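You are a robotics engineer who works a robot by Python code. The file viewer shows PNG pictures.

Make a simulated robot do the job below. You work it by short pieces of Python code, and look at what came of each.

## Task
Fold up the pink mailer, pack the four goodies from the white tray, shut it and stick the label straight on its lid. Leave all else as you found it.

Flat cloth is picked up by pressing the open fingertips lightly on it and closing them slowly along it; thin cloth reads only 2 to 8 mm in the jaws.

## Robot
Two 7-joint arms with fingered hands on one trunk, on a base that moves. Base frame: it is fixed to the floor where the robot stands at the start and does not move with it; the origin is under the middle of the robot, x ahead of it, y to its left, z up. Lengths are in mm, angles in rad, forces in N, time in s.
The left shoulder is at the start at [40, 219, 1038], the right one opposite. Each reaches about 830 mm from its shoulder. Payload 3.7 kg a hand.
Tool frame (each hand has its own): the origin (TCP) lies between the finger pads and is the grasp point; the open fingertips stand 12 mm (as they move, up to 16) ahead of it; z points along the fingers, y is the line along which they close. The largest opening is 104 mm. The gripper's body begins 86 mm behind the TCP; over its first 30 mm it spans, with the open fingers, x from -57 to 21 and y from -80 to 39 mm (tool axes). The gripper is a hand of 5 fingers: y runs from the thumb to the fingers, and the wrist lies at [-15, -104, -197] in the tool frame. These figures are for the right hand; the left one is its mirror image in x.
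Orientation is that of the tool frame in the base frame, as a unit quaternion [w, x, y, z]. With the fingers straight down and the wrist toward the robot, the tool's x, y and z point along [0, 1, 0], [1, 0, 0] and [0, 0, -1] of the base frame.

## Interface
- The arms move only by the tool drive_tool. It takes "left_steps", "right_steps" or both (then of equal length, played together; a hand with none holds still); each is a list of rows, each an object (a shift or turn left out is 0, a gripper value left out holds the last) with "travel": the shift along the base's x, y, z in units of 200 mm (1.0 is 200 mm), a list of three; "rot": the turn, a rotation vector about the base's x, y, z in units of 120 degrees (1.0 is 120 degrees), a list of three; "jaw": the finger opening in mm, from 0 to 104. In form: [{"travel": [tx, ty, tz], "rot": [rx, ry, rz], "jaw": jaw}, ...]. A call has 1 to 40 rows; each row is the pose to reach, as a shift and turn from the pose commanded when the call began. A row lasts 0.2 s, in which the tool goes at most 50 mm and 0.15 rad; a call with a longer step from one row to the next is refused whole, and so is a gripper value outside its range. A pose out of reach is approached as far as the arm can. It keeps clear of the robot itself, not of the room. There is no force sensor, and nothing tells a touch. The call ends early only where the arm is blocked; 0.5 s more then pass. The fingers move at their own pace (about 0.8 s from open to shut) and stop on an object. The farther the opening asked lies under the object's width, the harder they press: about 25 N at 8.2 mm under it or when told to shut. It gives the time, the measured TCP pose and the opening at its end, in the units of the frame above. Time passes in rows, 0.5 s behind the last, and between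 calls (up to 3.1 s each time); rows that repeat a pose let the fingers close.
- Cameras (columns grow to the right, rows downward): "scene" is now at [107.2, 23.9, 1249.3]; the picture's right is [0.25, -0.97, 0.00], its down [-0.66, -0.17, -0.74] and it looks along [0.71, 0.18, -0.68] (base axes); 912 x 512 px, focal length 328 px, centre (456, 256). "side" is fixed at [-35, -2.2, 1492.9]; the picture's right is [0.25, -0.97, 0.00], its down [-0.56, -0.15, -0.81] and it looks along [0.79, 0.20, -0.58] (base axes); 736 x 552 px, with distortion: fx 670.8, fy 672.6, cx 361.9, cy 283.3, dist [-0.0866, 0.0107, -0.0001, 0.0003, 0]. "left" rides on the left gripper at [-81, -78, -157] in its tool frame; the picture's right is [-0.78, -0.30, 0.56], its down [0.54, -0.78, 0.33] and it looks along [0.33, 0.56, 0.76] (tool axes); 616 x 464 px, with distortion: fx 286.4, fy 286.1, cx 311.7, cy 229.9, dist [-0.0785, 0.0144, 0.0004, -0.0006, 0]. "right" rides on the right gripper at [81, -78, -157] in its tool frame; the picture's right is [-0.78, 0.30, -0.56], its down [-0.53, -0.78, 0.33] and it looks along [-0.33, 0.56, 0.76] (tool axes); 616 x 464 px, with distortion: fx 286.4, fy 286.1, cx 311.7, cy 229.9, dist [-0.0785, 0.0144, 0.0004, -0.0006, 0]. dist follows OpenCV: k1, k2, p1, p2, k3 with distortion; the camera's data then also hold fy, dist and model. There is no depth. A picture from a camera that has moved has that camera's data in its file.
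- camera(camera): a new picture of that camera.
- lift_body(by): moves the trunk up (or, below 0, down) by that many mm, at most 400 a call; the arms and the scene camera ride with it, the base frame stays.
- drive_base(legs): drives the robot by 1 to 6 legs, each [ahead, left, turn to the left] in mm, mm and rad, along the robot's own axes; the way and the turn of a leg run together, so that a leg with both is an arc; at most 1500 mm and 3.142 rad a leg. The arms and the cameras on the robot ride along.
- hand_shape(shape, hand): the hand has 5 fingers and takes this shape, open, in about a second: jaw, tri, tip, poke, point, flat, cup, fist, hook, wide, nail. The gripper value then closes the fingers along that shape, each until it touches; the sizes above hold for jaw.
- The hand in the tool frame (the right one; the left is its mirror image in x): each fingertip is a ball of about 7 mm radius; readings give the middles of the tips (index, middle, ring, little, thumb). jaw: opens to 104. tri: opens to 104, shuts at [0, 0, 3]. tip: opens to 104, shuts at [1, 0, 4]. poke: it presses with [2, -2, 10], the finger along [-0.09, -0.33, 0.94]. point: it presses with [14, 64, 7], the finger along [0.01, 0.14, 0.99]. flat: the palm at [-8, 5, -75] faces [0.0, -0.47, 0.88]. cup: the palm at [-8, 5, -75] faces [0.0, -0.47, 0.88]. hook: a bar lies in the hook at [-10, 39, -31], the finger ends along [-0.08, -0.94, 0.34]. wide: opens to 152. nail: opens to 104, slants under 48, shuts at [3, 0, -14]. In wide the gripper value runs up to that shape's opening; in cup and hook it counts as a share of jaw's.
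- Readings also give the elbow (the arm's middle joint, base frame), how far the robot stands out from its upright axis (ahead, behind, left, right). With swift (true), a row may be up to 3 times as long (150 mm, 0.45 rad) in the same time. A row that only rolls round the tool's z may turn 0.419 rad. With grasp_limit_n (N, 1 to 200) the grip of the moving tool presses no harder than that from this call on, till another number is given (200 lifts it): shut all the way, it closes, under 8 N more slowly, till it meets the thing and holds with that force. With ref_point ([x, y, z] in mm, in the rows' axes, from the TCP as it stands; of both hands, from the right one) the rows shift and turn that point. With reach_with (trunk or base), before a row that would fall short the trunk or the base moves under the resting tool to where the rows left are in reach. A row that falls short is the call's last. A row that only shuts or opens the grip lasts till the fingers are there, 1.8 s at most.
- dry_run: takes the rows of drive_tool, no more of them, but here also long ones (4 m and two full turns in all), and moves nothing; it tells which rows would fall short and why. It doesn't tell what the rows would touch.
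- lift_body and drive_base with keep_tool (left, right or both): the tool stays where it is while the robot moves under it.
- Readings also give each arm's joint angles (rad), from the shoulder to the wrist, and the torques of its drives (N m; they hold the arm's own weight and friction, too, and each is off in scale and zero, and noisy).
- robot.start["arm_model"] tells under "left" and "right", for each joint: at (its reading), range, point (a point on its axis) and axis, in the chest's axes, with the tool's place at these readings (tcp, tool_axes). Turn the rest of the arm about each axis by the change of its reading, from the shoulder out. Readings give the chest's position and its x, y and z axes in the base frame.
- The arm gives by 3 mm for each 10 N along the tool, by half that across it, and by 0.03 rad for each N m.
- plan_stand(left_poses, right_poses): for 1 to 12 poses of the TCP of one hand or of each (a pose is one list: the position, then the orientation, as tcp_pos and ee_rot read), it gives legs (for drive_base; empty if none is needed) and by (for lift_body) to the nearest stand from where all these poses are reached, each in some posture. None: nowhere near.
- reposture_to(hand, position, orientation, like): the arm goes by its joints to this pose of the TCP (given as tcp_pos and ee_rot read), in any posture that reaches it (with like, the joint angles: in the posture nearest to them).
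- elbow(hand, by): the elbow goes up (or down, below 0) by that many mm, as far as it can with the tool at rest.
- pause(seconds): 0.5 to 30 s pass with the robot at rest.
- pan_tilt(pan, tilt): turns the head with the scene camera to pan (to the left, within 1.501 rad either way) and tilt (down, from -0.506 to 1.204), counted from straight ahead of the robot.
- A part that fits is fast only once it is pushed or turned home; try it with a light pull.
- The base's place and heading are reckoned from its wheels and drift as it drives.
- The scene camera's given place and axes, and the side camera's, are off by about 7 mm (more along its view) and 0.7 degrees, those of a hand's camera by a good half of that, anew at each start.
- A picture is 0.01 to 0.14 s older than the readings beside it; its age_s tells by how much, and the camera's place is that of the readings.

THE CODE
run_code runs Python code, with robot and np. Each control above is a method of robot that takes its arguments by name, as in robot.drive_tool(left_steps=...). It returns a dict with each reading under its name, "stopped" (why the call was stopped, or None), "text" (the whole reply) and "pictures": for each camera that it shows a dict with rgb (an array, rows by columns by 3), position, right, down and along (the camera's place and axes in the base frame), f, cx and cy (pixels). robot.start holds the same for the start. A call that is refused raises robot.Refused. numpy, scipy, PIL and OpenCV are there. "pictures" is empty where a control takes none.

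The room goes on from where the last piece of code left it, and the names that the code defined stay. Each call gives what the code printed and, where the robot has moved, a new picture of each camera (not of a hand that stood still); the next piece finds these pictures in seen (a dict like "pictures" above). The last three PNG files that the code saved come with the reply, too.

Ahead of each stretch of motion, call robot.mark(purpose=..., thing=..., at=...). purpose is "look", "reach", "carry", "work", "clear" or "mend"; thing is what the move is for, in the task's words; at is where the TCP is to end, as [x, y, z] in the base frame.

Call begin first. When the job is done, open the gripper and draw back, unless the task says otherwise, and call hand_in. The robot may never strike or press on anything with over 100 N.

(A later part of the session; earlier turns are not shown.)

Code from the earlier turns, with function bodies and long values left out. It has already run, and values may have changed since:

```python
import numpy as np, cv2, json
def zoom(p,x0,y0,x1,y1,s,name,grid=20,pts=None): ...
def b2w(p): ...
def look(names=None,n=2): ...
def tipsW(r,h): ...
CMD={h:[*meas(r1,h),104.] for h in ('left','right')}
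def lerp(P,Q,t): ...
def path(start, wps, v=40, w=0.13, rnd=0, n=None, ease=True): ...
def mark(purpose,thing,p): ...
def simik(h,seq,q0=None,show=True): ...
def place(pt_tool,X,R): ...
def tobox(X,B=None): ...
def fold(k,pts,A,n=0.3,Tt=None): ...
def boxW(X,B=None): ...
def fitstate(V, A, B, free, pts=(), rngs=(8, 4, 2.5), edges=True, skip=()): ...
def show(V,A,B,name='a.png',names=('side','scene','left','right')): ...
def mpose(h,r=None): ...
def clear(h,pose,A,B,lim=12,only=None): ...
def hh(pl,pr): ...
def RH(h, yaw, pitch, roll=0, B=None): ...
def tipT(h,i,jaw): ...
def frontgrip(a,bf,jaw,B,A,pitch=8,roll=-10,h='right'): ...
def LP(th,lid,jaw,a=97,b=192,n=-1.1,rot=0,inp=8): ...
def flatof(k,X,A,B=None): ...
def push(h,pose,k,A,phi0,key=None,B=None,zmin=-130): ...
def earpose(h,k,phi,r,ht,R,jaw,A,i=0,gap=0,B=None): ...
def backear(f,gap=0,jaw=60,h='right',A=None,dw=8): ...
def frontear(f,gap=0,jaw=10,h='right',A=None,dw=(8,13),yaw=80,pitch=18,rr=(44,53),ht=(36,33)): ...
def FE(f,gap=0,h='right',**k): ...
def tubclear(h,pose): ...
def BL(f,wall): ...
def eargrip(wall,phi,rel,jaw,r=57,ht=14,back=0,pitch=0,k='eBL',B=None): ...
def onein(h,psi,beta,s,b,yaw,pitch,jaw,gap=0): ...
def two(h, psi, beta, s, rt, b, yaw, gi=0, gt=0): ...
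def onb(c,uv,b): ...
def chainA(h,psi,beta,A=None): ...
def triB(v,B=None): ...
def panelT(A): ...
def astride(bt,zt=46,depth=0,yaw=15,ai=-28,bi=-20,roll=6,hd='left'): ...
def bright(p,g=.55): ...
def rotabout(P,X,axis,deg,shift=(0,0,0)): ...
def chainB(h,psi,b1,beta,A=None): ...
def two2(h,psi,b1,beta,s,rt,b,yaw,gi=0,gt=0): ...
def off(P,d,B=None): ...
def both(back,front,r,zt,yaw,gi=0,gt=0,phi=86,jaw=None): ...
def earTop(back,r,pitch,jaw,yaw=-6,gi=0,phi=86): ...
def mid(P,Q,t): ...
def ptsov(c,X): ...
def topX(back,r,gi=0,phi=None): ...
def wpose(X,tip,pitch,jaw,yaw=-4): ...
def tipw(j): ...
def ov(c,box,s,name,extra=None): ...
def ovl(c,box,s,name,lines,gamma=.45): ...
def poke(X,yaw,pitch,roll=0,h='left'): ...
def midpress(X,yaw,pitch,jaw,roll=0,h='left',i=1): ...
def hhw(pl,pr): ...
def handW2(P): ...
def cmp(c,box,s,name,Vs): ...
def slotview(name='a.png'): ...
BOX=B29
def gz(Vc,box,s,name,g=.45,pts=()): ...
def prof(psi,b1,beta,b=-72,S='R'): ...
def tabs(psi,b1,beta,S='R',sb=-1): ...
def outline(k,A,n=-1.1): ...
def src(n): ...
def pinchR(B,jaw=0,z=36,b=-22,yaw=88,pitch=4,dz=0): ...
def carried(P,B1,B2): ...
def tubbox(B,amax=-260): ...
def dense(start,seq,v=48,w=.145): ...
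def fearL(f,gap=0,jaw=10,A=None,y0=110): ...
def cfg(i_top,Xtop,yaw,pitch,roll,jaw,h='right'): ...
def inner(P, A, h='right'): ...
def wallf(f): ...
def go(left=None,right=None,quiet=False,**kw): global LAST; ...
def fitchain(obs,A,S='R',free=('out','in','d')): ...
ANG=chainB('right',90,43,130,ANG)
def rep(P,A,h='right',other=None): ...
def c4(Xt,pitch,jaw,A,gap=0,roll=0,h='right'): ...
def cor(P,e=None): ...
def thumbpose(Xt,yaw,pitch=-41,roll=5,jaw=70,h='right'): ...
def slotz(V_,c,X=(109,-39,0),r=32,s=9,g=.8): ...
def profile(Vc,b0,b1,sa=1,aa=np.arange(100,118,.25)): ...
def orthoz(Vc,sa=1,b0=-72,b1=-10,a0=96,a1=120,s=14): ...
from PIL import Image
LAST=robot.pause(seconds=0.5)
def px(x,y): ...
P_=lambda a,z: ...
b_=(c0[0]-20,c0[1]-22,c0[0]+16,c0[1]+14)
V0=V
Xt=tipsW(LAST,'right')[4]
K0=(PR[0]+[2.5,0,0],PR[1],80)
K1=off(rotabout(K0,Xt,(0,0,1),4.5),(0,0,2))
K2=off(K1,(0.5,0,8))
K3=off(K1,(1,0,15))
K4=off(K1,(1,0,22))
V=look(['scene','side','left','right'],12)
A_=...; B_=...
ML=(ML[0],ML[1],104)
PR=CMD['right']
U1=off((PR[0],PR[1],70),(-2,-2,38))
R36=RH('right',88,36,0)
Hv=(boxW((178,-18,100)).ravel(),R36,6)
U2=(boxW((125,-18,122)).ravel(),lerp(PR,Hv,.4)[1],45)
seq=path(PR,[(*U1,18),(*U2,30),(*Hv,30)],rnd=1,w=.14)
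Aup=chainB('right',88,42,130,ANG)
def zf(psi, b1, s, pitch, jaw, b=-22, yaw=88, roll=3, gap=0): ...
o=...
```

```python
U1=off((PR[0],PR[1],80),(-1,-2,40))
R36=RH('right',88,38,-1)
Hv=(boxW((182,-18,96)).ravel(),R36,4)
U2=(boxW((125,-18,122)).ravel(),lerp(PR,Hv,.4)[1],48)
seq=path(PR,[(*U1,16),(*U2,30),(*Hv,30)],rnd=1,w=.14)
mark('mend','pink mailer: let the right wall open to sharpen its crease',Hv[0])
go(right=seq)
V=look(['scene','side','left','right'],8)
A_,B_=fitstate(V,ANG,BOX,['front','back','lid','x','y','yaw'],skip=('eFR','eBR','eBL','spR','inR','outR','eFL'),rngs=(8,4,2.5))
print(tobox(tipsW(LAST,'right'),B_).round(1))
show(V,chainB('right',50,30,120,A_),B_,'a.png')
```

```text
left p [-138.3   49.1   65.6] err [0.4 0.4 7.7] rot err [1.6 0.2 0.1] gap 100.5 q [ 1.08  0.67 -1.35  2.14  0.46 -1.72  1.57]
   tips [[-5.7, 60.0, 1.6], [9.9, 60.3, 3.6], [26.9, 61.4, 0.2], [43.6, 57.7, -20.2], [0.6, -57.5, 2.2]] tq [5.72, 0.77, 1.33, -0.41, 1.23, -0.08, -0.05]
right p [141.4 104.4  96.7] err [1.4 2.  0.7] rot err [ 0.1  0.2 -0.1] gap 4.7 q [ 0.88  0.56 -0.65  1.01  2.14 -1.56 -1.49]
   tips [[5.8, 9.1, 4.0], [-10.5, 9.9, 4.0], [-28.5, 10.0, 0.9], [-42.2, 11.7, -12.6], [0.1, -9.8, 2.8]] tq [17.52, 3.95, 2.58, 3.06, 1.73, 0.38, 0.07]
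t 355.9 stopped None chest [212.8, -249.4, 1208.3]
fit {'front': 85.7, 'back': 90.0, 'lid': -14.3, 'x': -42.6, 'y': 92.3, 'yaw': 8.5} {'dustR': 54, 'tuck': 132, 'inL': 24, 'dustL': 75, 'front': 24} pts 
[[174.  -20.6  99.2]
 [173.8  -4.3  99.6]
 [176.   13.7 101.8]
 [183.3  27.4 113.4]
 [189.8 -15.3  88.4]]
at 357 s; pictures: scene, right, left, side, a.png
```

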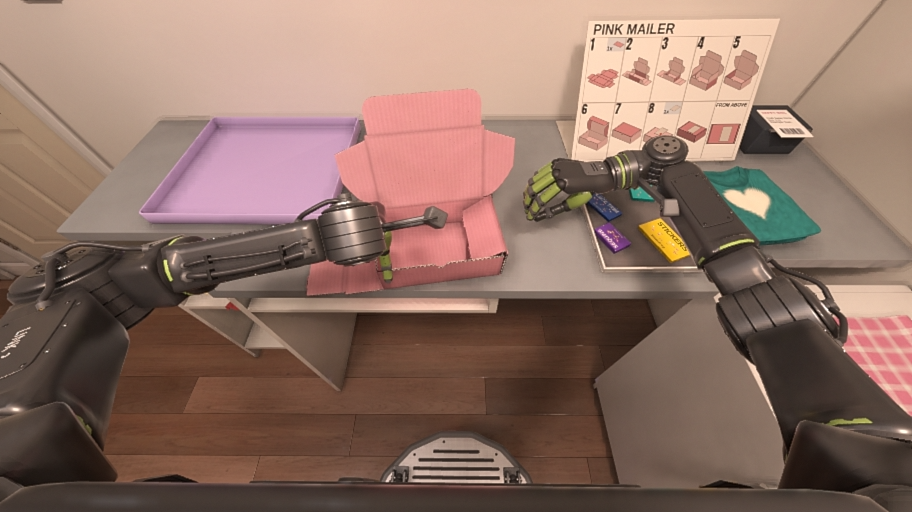

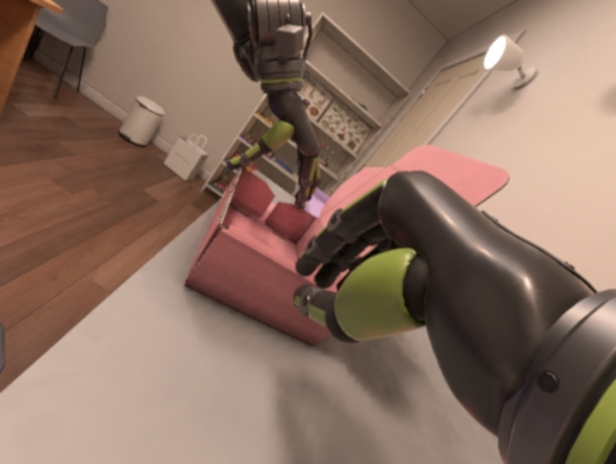

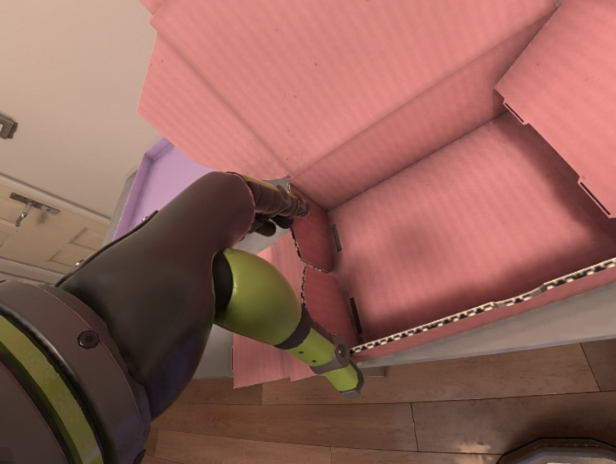

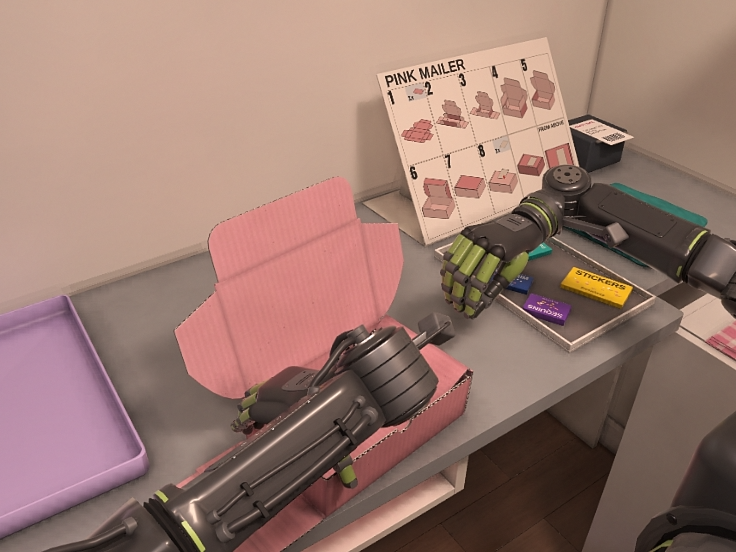

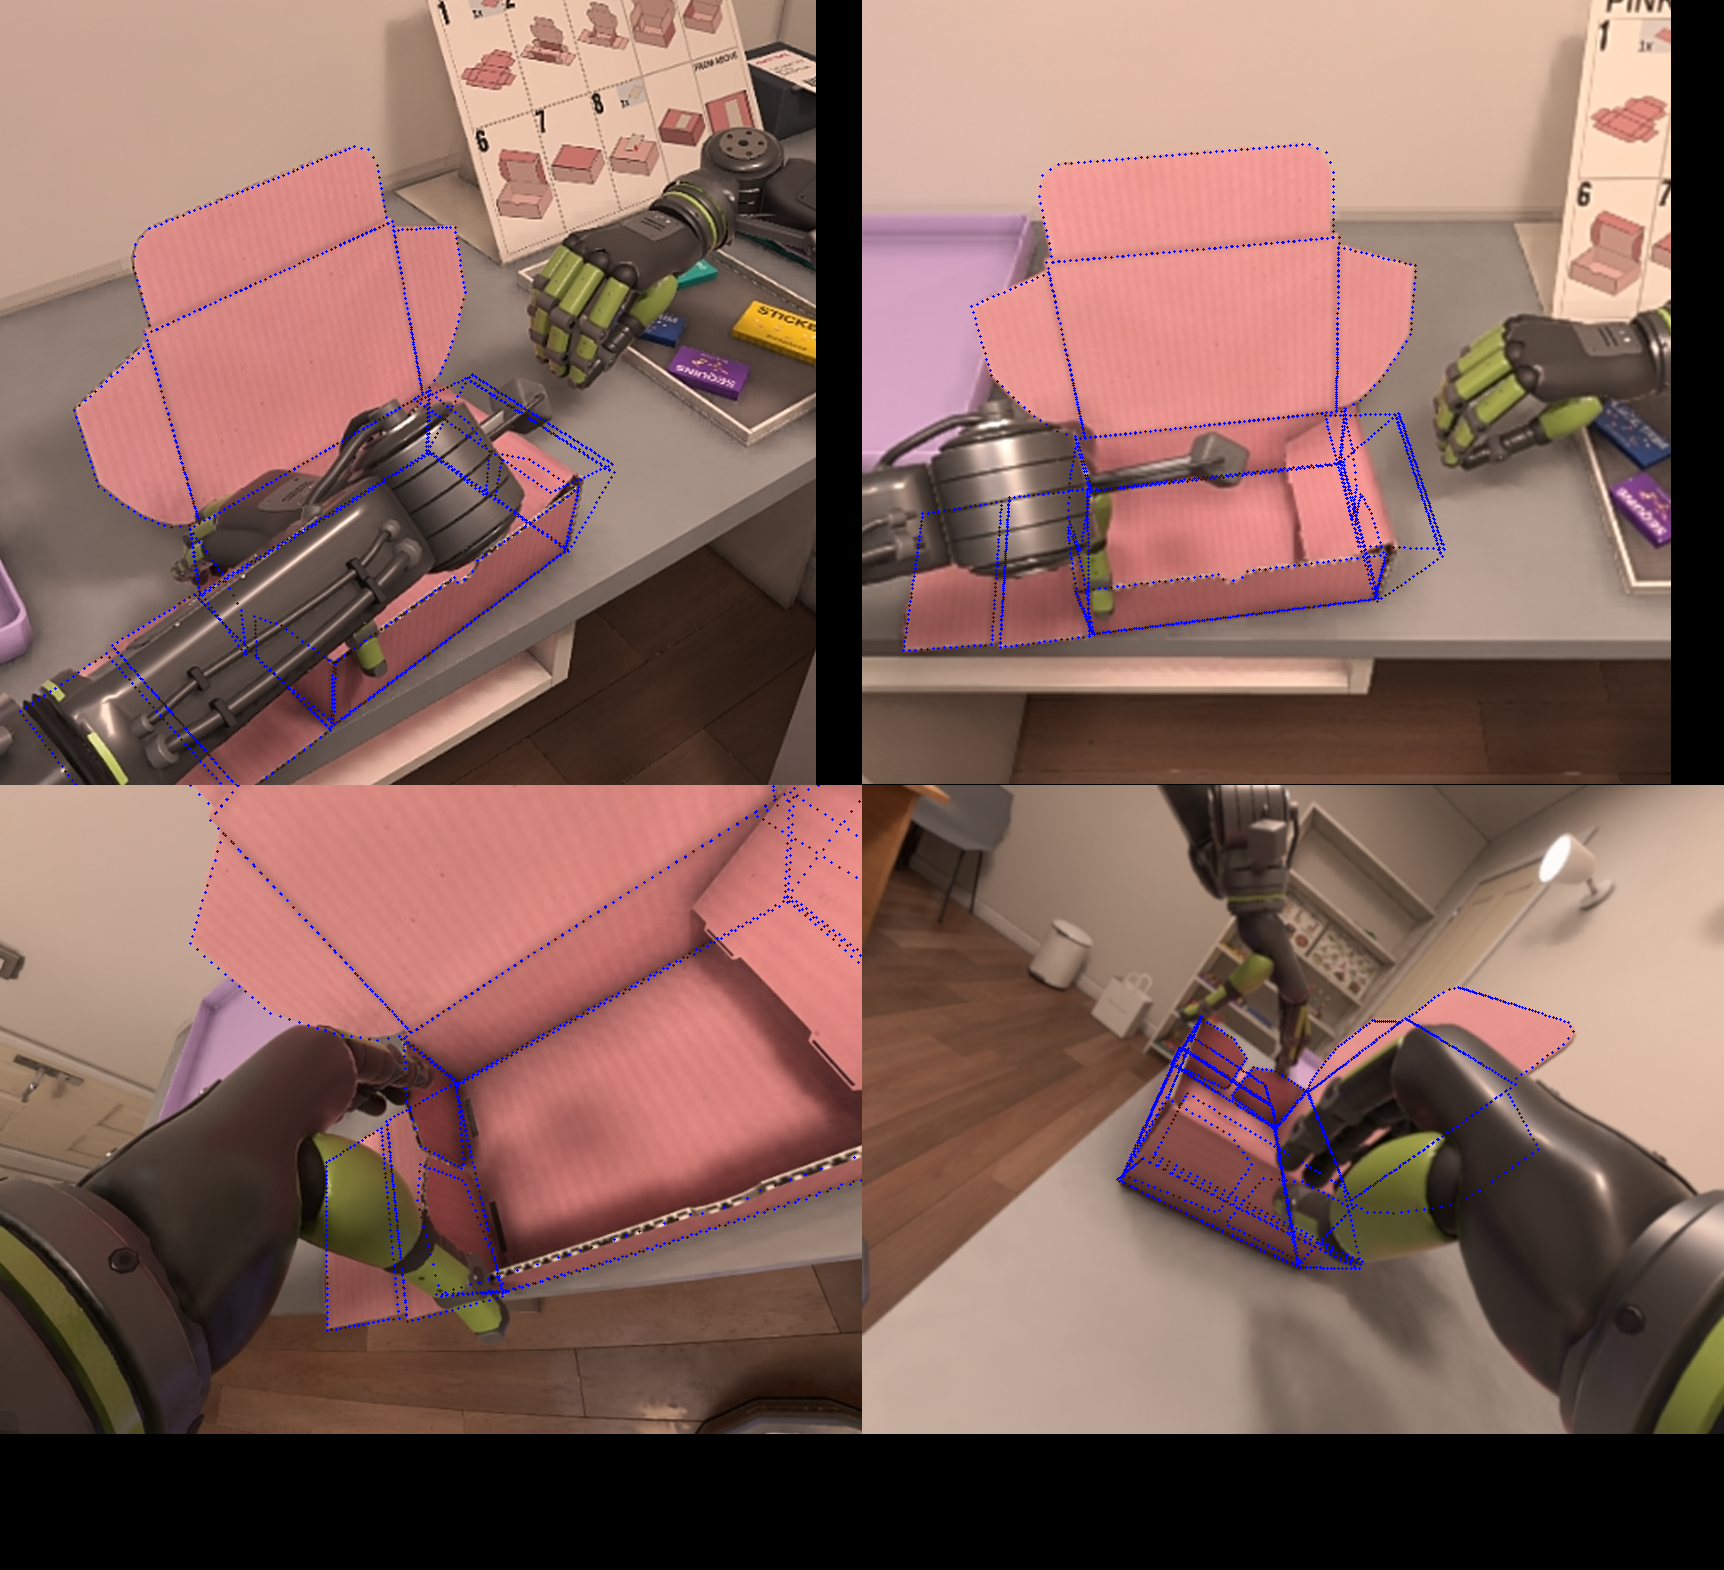

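```python
ANG.update(back=A_['back'],lid=A_['lid'],front=A_['front']); BOX[:]=B_
V=look(['scene','side','left','right'],16)
zoom(V['right'],175,195,275,305,9,'a.png',10)
zoom(V['left'],486,70,616,240,6,'b.png',10)
zoom(V['side'],440,350,490,425,13,'c.png',5)
```

```text
at 357 s; pictures: a.png, b.png, c.png
```

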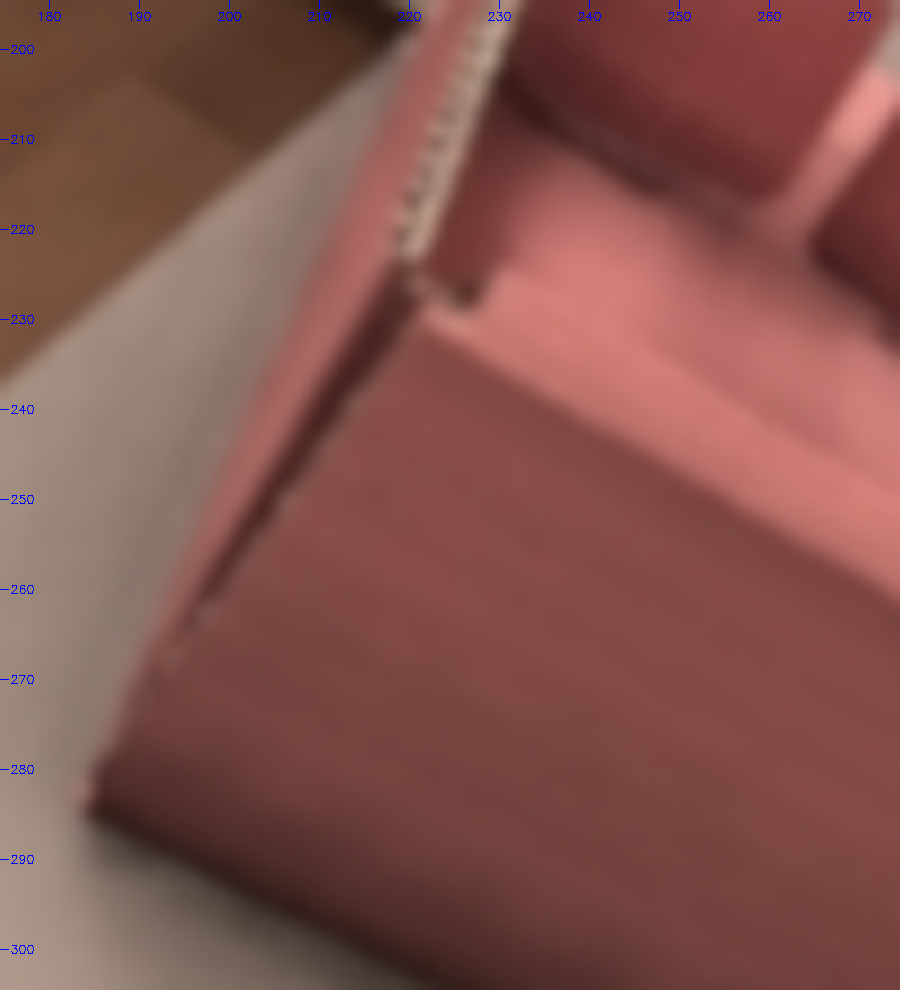

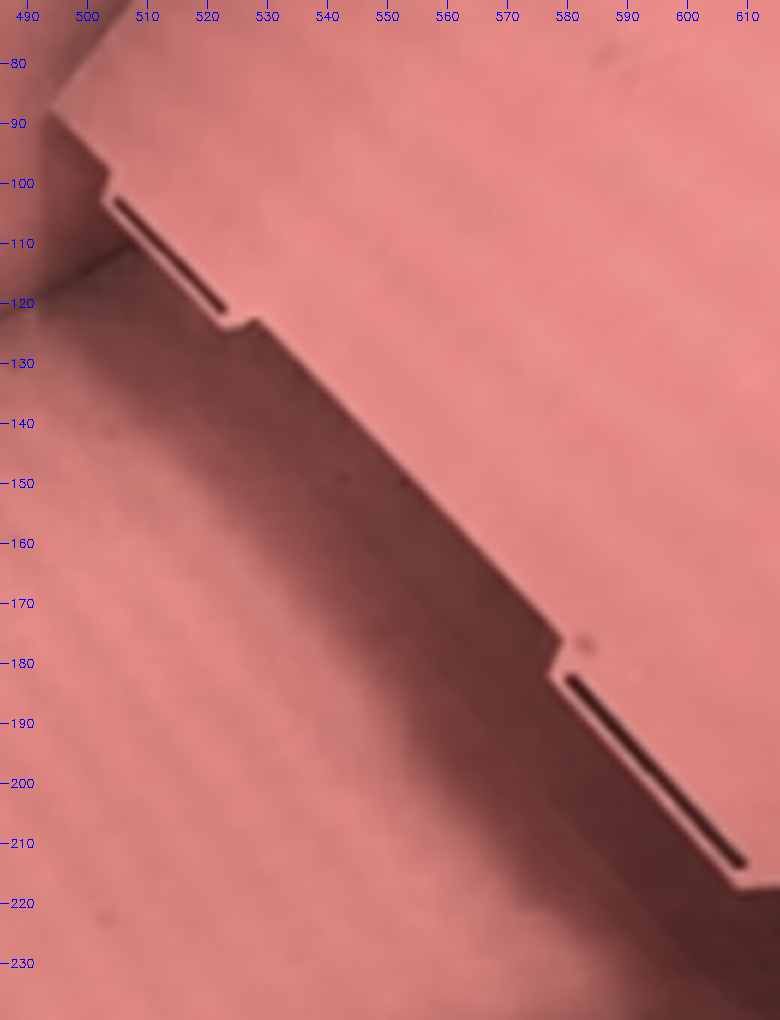

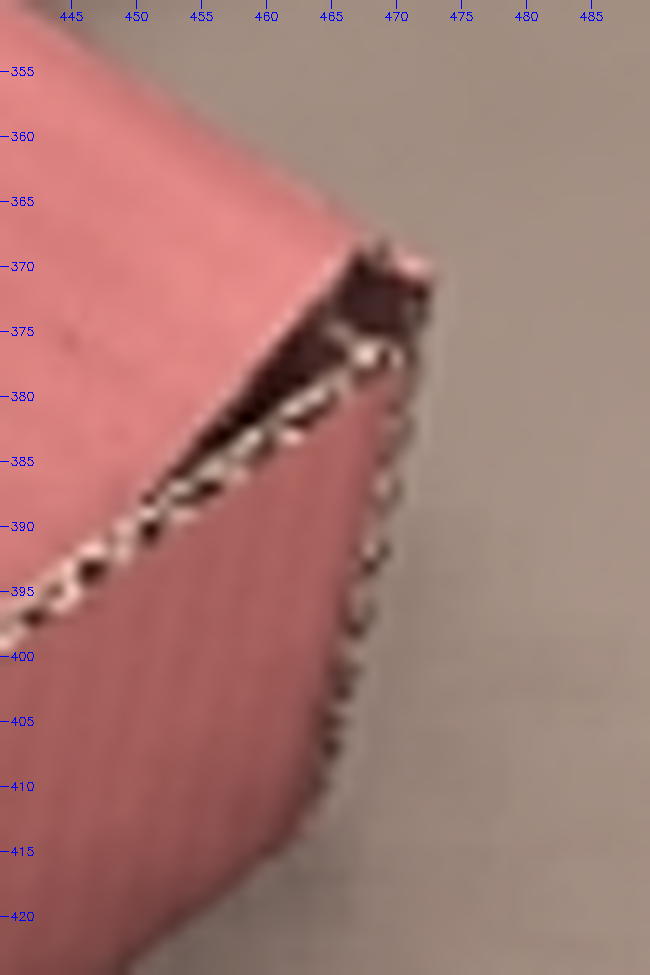

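```python
obs=[('left','inR',(256.5,72),-2.2,(493.5,87.5)),('left','inR',(256.5,54),-2.2,(503.2,97.3)),('left','inR',(256.5,24),-2.2,(528,122.2)),('left','inR',(256.5,-24),-2.2,(579,175.8)),
     ('right','spR',(183.2,-72),-2.2,(222,230)),('right','spR',(189.7,-72),-2.2,(230,224)),('side','spR',(189.7,-72),-2.2,(467,367.8)),('side','outR',(183.2,-75.5),-2.2,(472.5,370))]
Ax=fitchain(obs,chainB('right',88,40,130,ANG))
print(triB([('right',(230,224)),('side',(467,367.8))]),triB([('right',(220,227)),('side',(472.5,370))]))
print(fold('spR',(189.7,-72),Ax,n=-2.2),fold('outR',(183.2,-75.5),Ax,n=-2.2),fold('inR',(256.5,0),Ax,n=-2.2))
print(tobox(tipsW(LAST,'left')).round(1))
show(V,Ax,BOX,'a.png')
```

```text
psi 85.9 beta 126.1 b1 25.4 [-2.8 -2.5  0.8  1.   1.1  1.7  0.3  1.1  1.5  0.5 -2.1 -0.2  2.9 -0.
  0.4  2.3]
(array([116.6, -70.2,  73.6]), array([0.4, 0.2])) (array([122. , -75.5,  69.6]), array([1.3, 0.8]))
[[119.08795484 -72.36        73.75197068]] [[121.54142554 -75.8775      67.18968039]] [[60.55988796  0.         38.68833942]]
[[-102.5   31.6   68.9]
 [-118.    30.2   66.9]
 [-135.    29.    70.3]
 [-151.1   21.8   90.3]
 [ -94.9  -85.4   58.8]]
at 357 s; pictures: a.png
```

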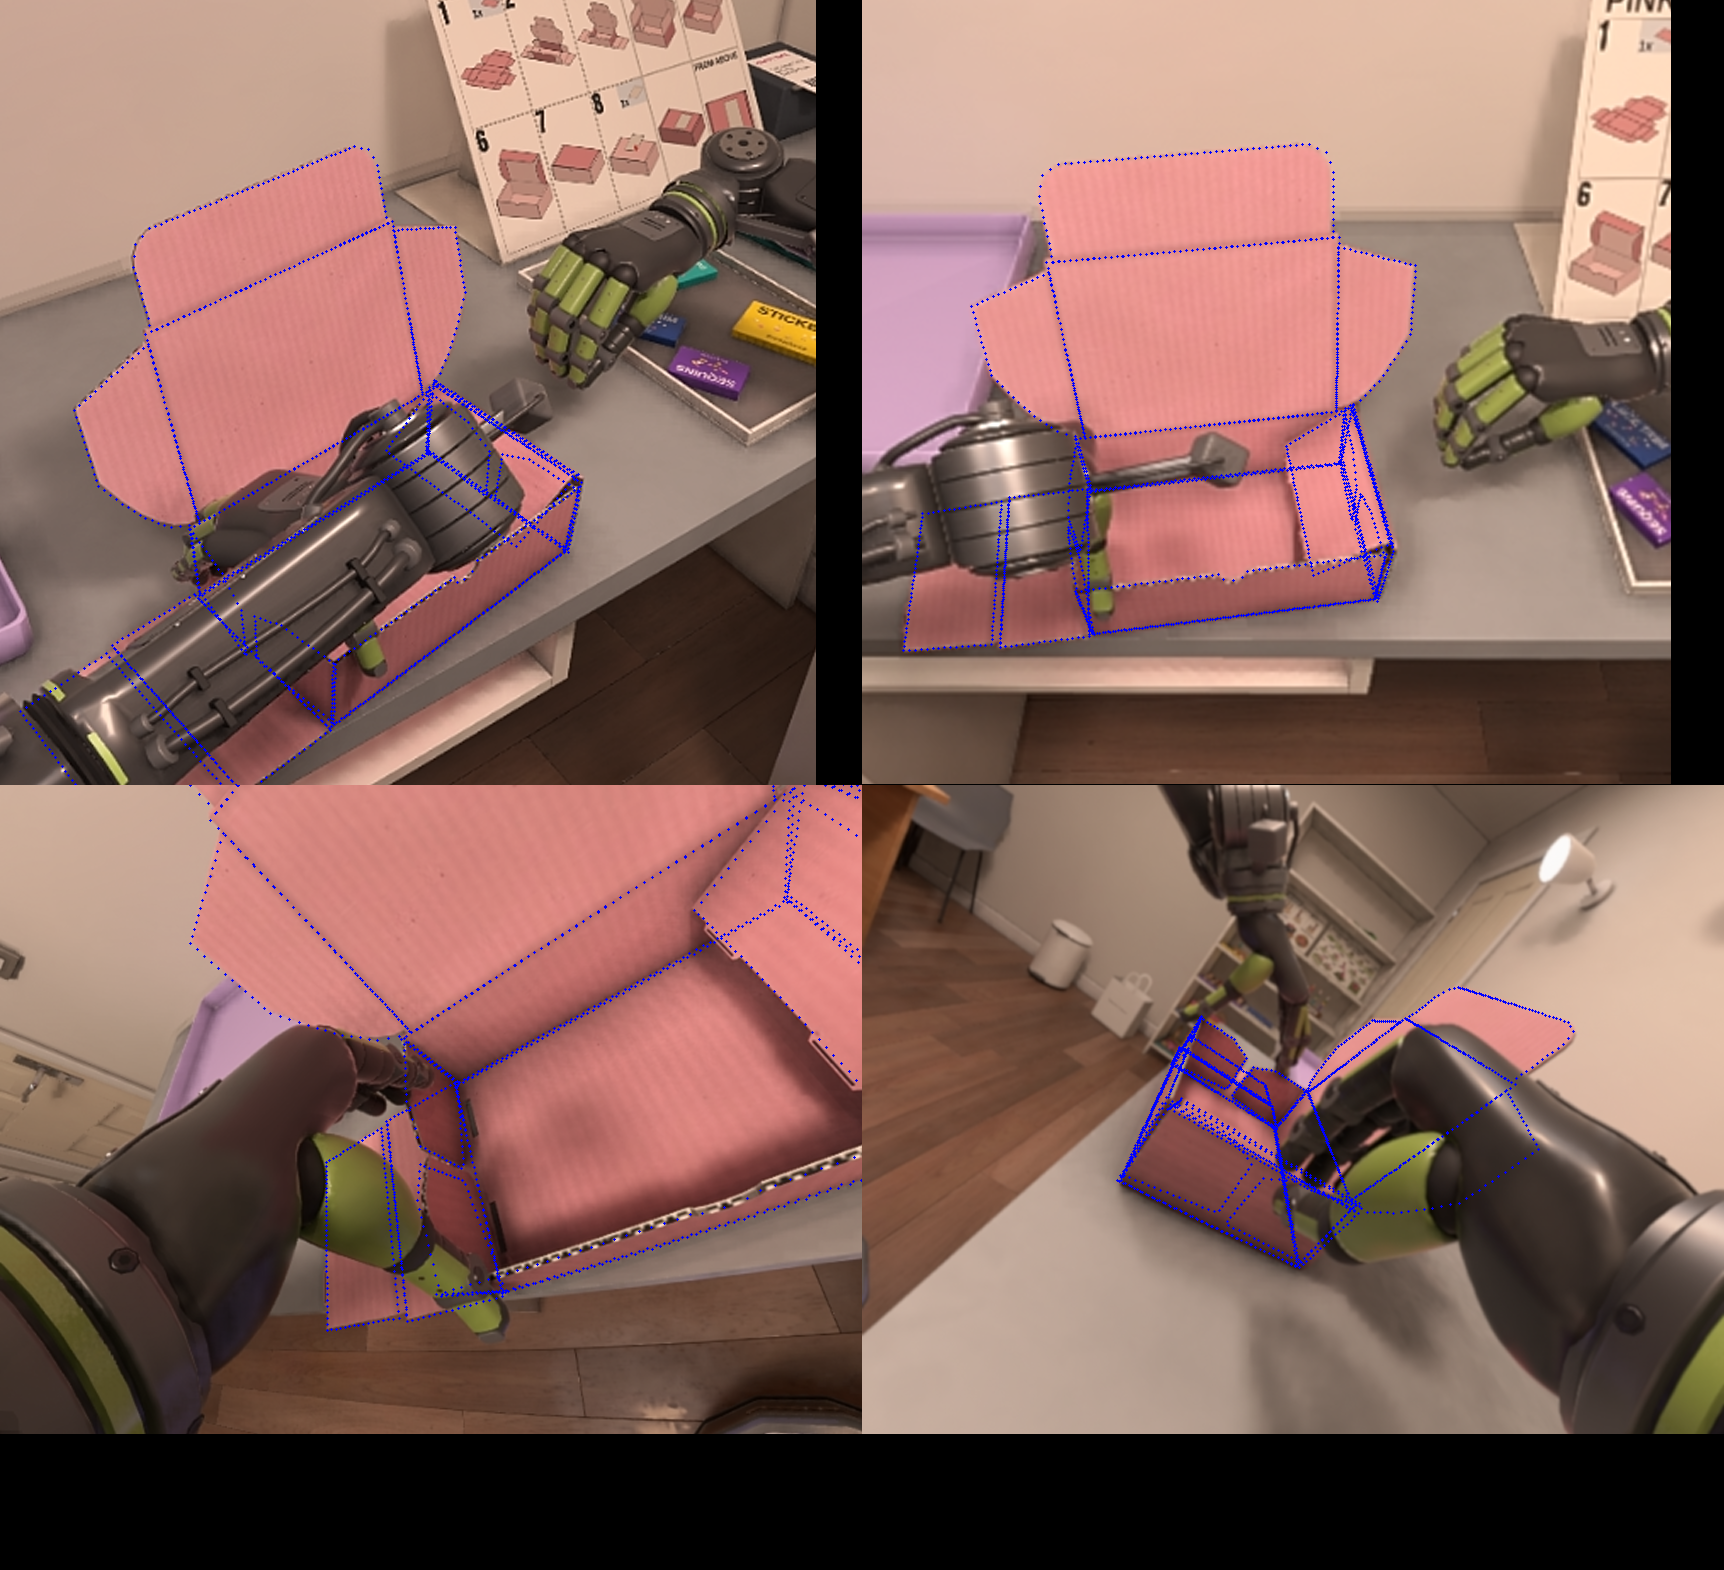

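```python
def ip(a,z,pitch,jaw,b=-22,roll=-1,h='right'):
    R=RH(h,88,pitch,roll); return (place(tipT(h,0,jaw),boxW((a,b,z)).ravel(),R),R,jaw)
eR=-np.array([1.4,2.0,0.7])
PR=CMD['right']
wp=[(*cor(ip(135,97,38,18)),30),(*cor(ip(106,90,38,20)),20),(*cor(ip(106,78,38,19)),8),(*cor(ip(116,78,38,14)),8),(*cor(ip(127,78,38,8)),8),(*cor(ip(142,76.5,38,3)),8)]
seq=path(PR,wp,rnd=1,w=.1); print(len(seq))
for P in seq: print([tobox(P[0]+P[1]@tipT('right',i,P[2])).round(0)[[0,2]].tolist() for i in (0,4)],round(P[2]),clear('right',P,Ax,BOX,4,only=['outR','spR','inR','dustR','lid']))
o=simik('right',seq)
mark('mend','pink mailer: lean the right fold out over the ears',seq[-1][0])
go(right=seq+[seq[-1]])
V=look(['scene','side','left','right'],10)
A_,B_=fitstate(V,ANG,BOX,['front','back','lid','x','y','yaw'],skip=('eFR','eBR','eBL','spR','inR','outR','eFL'),rngs=(8,4,2.5))
print(tobox(tipsW(LAST,'right'),B_).round(1))
zoom(V['right'],200,210,360,350,6,'a.png',10)
zoom(V['side'],420,320,510,410,10,'c.png',5)
```

```text
10
[[157.0, 98.0], [176.0, 84.0]] 10 {}
[[133.0, 95.0], [158.0, 77.0]] 17 {}
[[114.0, 92.0], [141.0, 72.0]] 19 {}
[[106.0, 88.0], [134.0, 68.0]] 20 {}
[[104.0, 82.0], [131.0, 62.0]] 19 {'outR': (3.2, (0, -17, 3))}
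[[110.0, 77.0], [135.0, 60.0]] 16 {'spR': (-0.3, (-27, 15, 0)), 'inR': (-0.9, (-11, 15, 4))}
[[119.0, 77.0], [140.0, 62.0]] 11 {'outR': (1.7, (-11, 13, 4)), 'spR': (-4.0, (-11, 13, 4)), 'inR': (-4.0, (-11, 13, 4))}
[[128.0, 77.0], [145.0, 65.0]] 7 {'spR': (2.3, (6, 11, 4)), 'inR': (1.9, (6, 11, 4))}
[[136.0, 76.0], [151.0, 66.0]] 4 {}
[[140.0, 76.0], [154.0, 66.0]] 3 {}
right max err 0.0 0.000 min margin 0.46 at row 9 [ 0.79  0.46 -0.53  1.05  1.99 -1.54 -1.46] end [ 0.79  0.46 -0.53  1.05  1.99 -1.54 -1.46]
left p [-138.3   49.3   65.3] err [0.4 0.6 7.4] rot err [1.6 0.2 0.1] gap 103.2 q [ 1.08  0.67 -1.35  2.14  0.46 -1.72  1.57]
   tips [[-5.7, 60.0, 1.6], [11.2, 62.1, 3.1], [26.9, 61.4, 0.2], [43.6, 57.7, -20.2], [-0.3, -65.2, -3.1]] tq [6.07, 1.27, 1.41, 0.07, 1.14, -0.18, -0.03]
right p [109.5  98.3  76.8] err [1.4 1.8 3.2] rot err [0.  0.2 0.2] gap 5.6 q [ 0.83  0.51 -0.65  1.05  2.09 -1.5  -1.49]
   tips [[6.3, 7.7, 3.2], [-11.4, 7.9, 2.6], [-28.1, 8.9, 1.8], [-41.1, 11.6, -12.7], [-0.1, -3.2, 0.8]] tq [18.38, 3.09, 2.38, 3.22, 1.65, 0.41, 0.07]
t 359.6 stopped None chest [212.8, -249.1, 1208.3]
fit {'front': 85.2, 'back': 90.5, 'lid': -15.2, 'x': -42.4, 'y': 92.3, 'yaw': 8.5} {'dustR': 55, 'tuck': 133, 'inL': 24, 'dustL': 77, 'front': 21} pts 
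[[142.9 -22.8  79.1]
 [143.5  -5.1  79.5]
 [143.6  11.6  80.5]
 [150.8  24.6  93.4]
 [153.1 -16.7  74.2]]
at 360 s; pictures: scene, right, side, a.png, c.png
```

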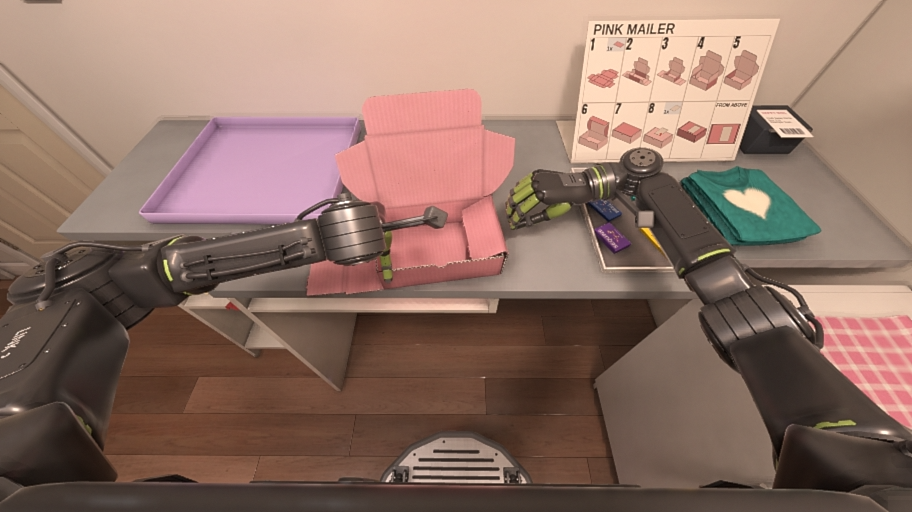

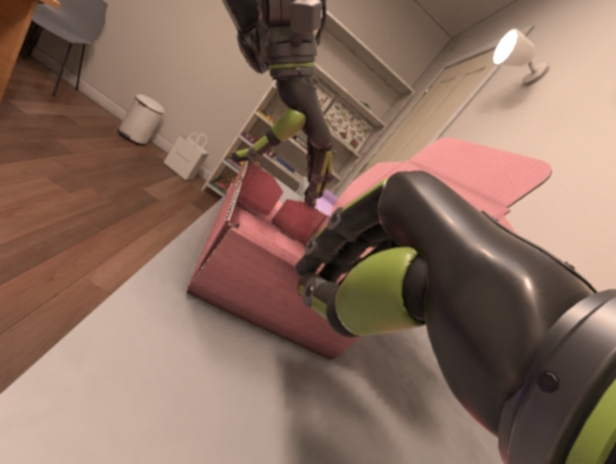

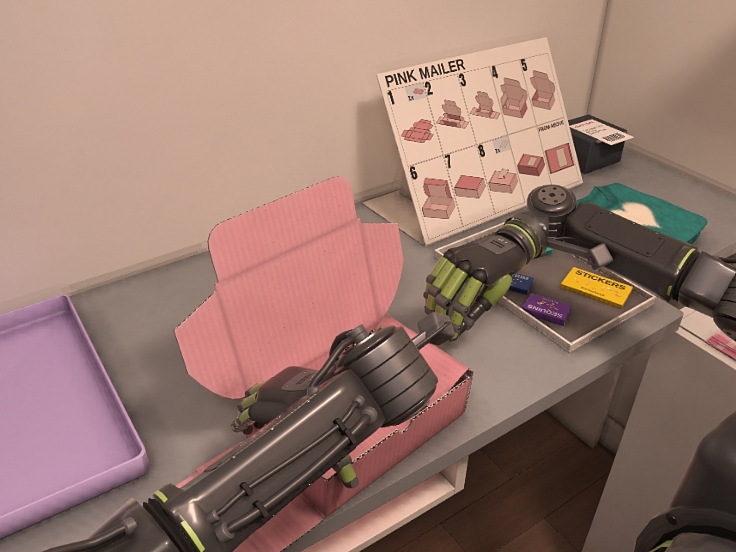

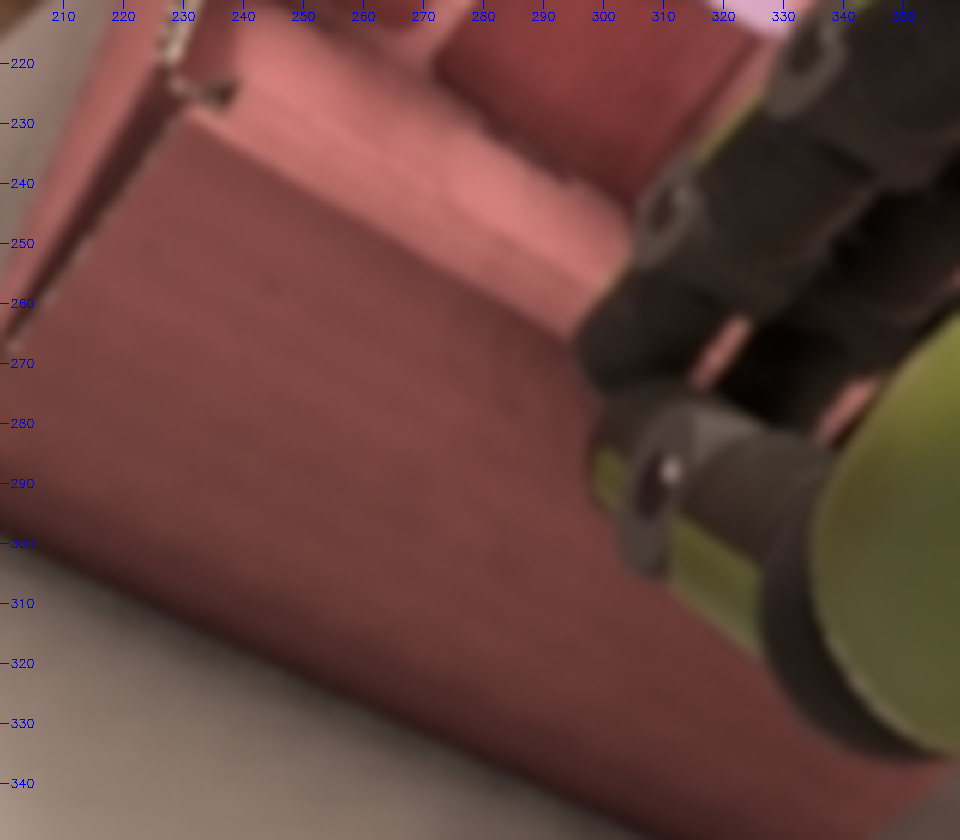

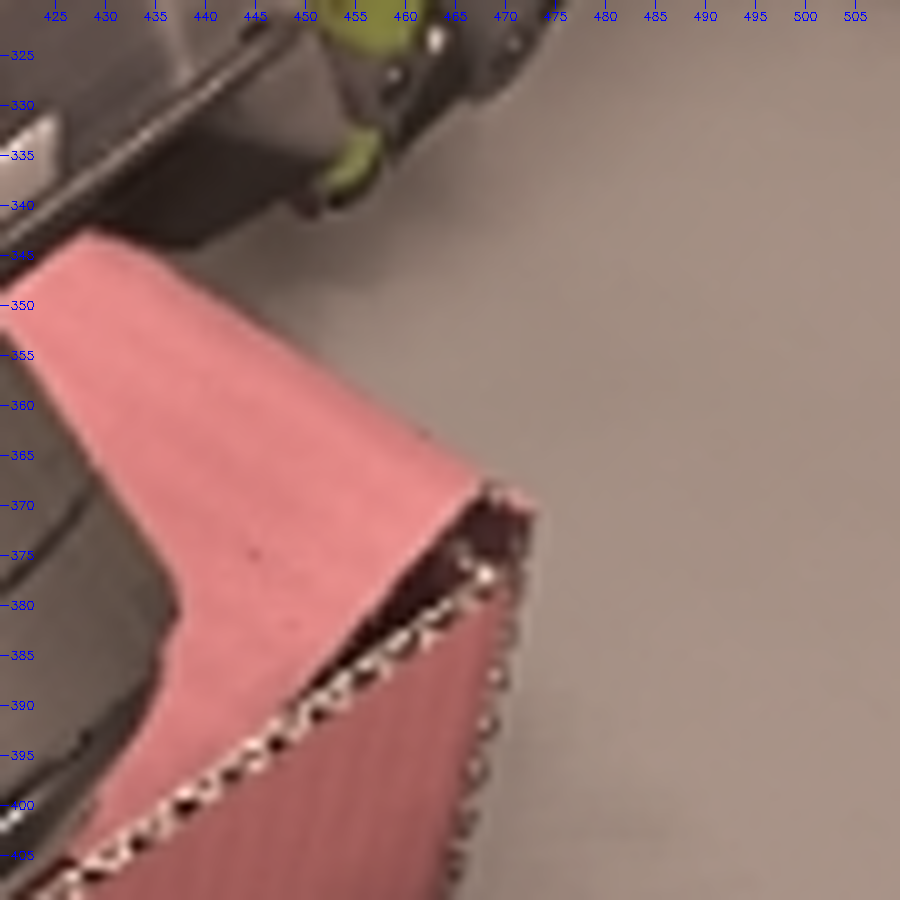

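```python
PR=CMD['right']; e2=np.array([-1.4,-1.8,0])
wp=[(*cor(ip(128,88,38,22),e2),14),(*cor(ip(104,86,38,22),e2),14),(*cor(ip(102,72,38,22),e2),8)]
s1=path(PR,wp,rnd=1,w=.1)
s2=path(s1[-1],[(*cor(ip(118,71.5,38,22),e2),8),(*cor(ip(130,72,38,22),e2),8),(*cor(ip(142,73,38,22),e2),8)])
mark('mend','pink mailer: lean the right fold out over the ears',s2[-1][0])
go(right=s1+s2)
V=look(['scene','side','left','right'],10)
A_,B_=fitstate(V,ANG,BOX,['front','back','lid','x','y','yaw'],skip=('eFR','eBR','eBL','spR','inR','outR','eFL'),rngs=(8,4,2.5))
print(tobox(tipsW(LAST,'right'),B_).round(1))
zoom(V['right'],180,210,360,350,5,'a.png',10)
zoom(V['side'],420,320,510,410,10,'c.png',5)
```

```text
left p [-138.3   49.    65.3] err [0.4 0.3 7.4] rot err [1.6 0.3 0.1] gap 102.9 q [ 1.08  0.67 -1.35  2.14  0.46 -1.72  1.57]
   tips [[-5.7, 60.0, 1.6], [11.2, 62.1, 3.1], [26.9, 61.4, 0.2], [43.6, 57.7, -20.2], [-0.3, -65.2, -3.1]] tq [6.3, 1.29, 1.36, -0.18, 1.08, -0.04, -0.03]
right p [118.5  97.5  67.1] err [3.  0.  2.1] rot err [-0.   0.2  0. ] gap 22.0 q [ 0.83  0.52 -0.65  1.01  2.1  -1.52 -1.52]
   tips [[6.4, 18.4, 3.6], [-10.9, 17.1, 3.7], [-27.1, 19.4, -0.6], [-42.4, 20.3, -11.7], [0.0, -18.4, 3.0]] tq [18.61, 2.53, 2.06, 3.52, 1.66, 0.42, 0.13]
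t 362.8 stopped None chest [213.3, -249.0, 1208.1]
fit {'front': 85.6, 'back': 90.5, 'lid': -14.9, 'x': -42.4, 'y': 91.9, 'yaw': 8.5} {'dustR': 63, 'tuck': 132, 'inL': 25, 'dustL': 76, 'front': 10} pts 
[[143.1 -24.   75.7]
 [144.5  -6.7  74.6]
 [145.8   9.5  79.2]
 [152.3  24.8  88.3]
 [172.6 -18.6  53.4]]
at 363 s; pictures: scene, right, side, a.png, c.png
```

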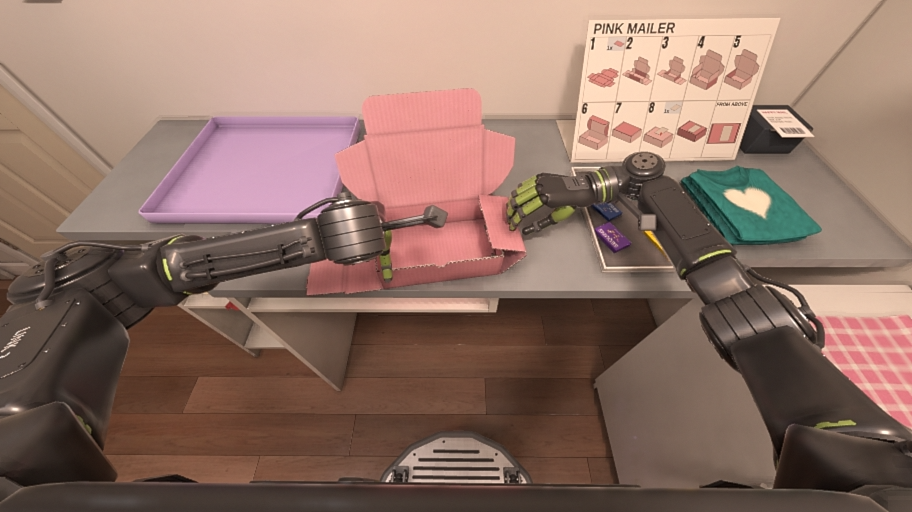

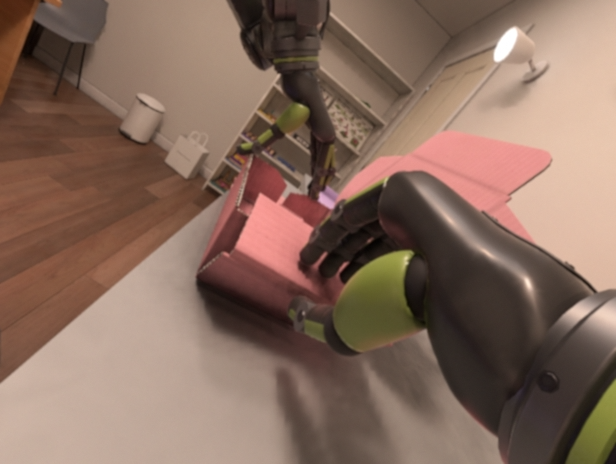

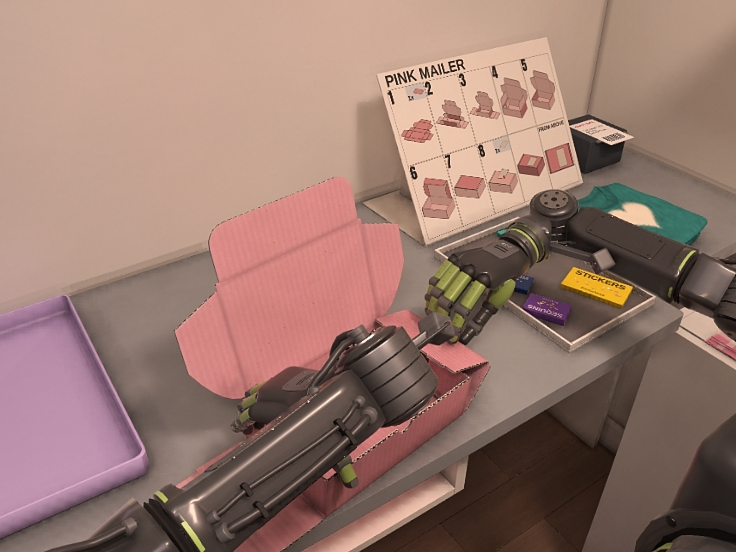

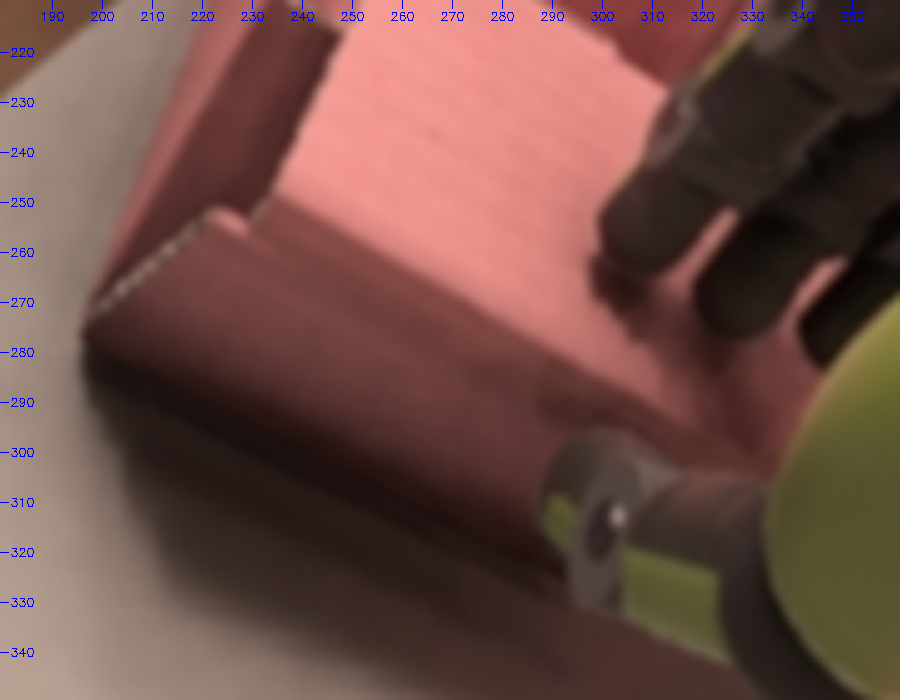

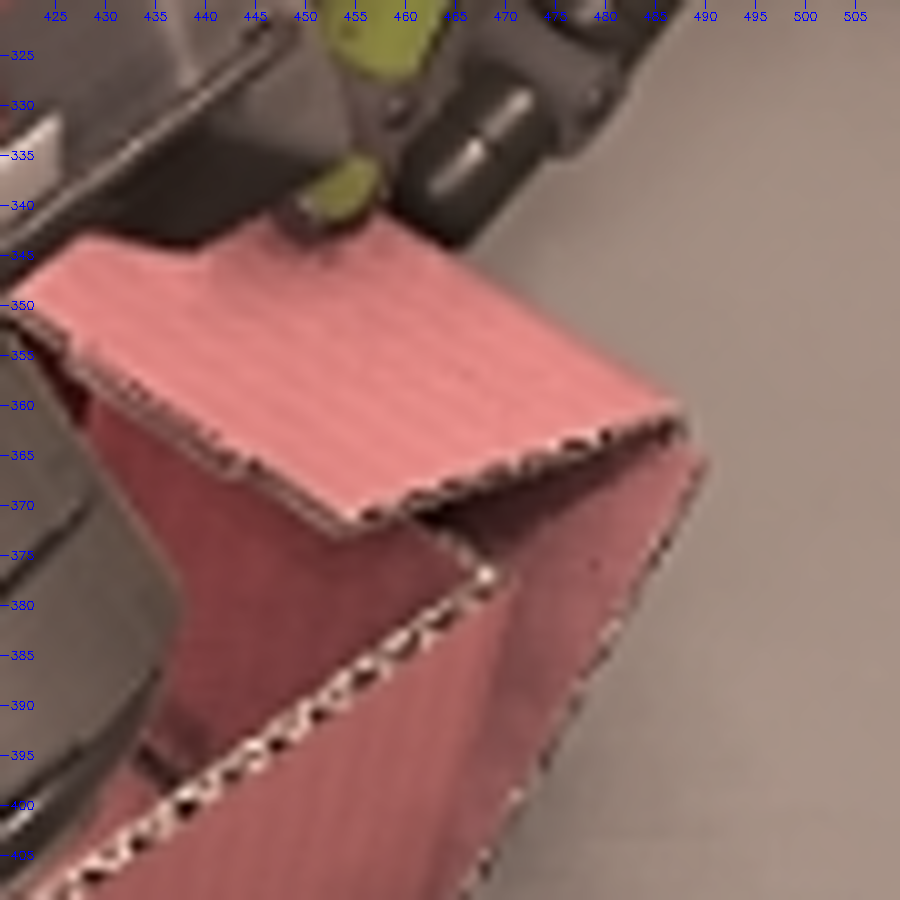

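```python
ANG.update(back=A_['back'],lid=A_['lid']); BOX[:]=B_
obs=[('right','outR',(183.2,-75.5),-2.2,(222,251.3)),('right','spR',(183.2,-72),-2.2,(229,256.5)),('right','spR',(189.7,-72),-2.2,(235,248.3)),('side','spR',(189.7,-72),-2.2,(487.5,360.3)),('side','outR',(183.2,-75.5),-2.2,(490,365.8)),('side','inR',(256.5,-72),-2.2,(454,370.8))]
Ax=fitchain(obs,chainB('right',50,30,120,ANG))
print(triB([('right',(235,248.3)),('side',(487.5,360.3))]),triB([('right',(222,251.3)),('side',(490,365.8))]))
print(fold('spR',(189.7,-72),Ax,n=-2.2),fold('outR',(183.2,-75.5),Ax,n=-2.2),fold('inR',(256.5,0),Ax,n=-2.2))
MR=mpose('right'); print(clear('right',(MR[0],MR[1],22),Ax,BOX,15))
print(triB([('right',(305.5,257)),('side',(452,339))]),triB([('right',(297,305)),('side',(463.5,339))]))
zoom(V['scene'],475,190,545,280,10,'c.png',5)
```

```text
psi 52.5 beta 108.5 b1 36.8 [-4.3 -1.6 -5.7 -4.6 -6.  -4.2  2.   1.4  0.8  1.7  3.3  1.2]
(array([159.2, -68.4,  59.5]), array([0.6, 0.4])) (array([159.1, -73.5,  53.5]), array([0.3, 0.2]))
[[158.52145506 -72.36        59.76426547]] [[158.2132059  -75.8775      52.57552588]] [[94.30862281  0.         82.68947604]]
{'outR': (7.4, (0, -19, 3)), 'spR': (7.4, (0, -19, 3)), 'inR': (2.2, (-11, 19, 4))}
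(array([143.9, -21.5,  73. ]), array([0.5, 0.2])) (array([173.3, -17.9,  54.1]), array([0.6, 0.2]))
at 363 s; pictures: c.png
```

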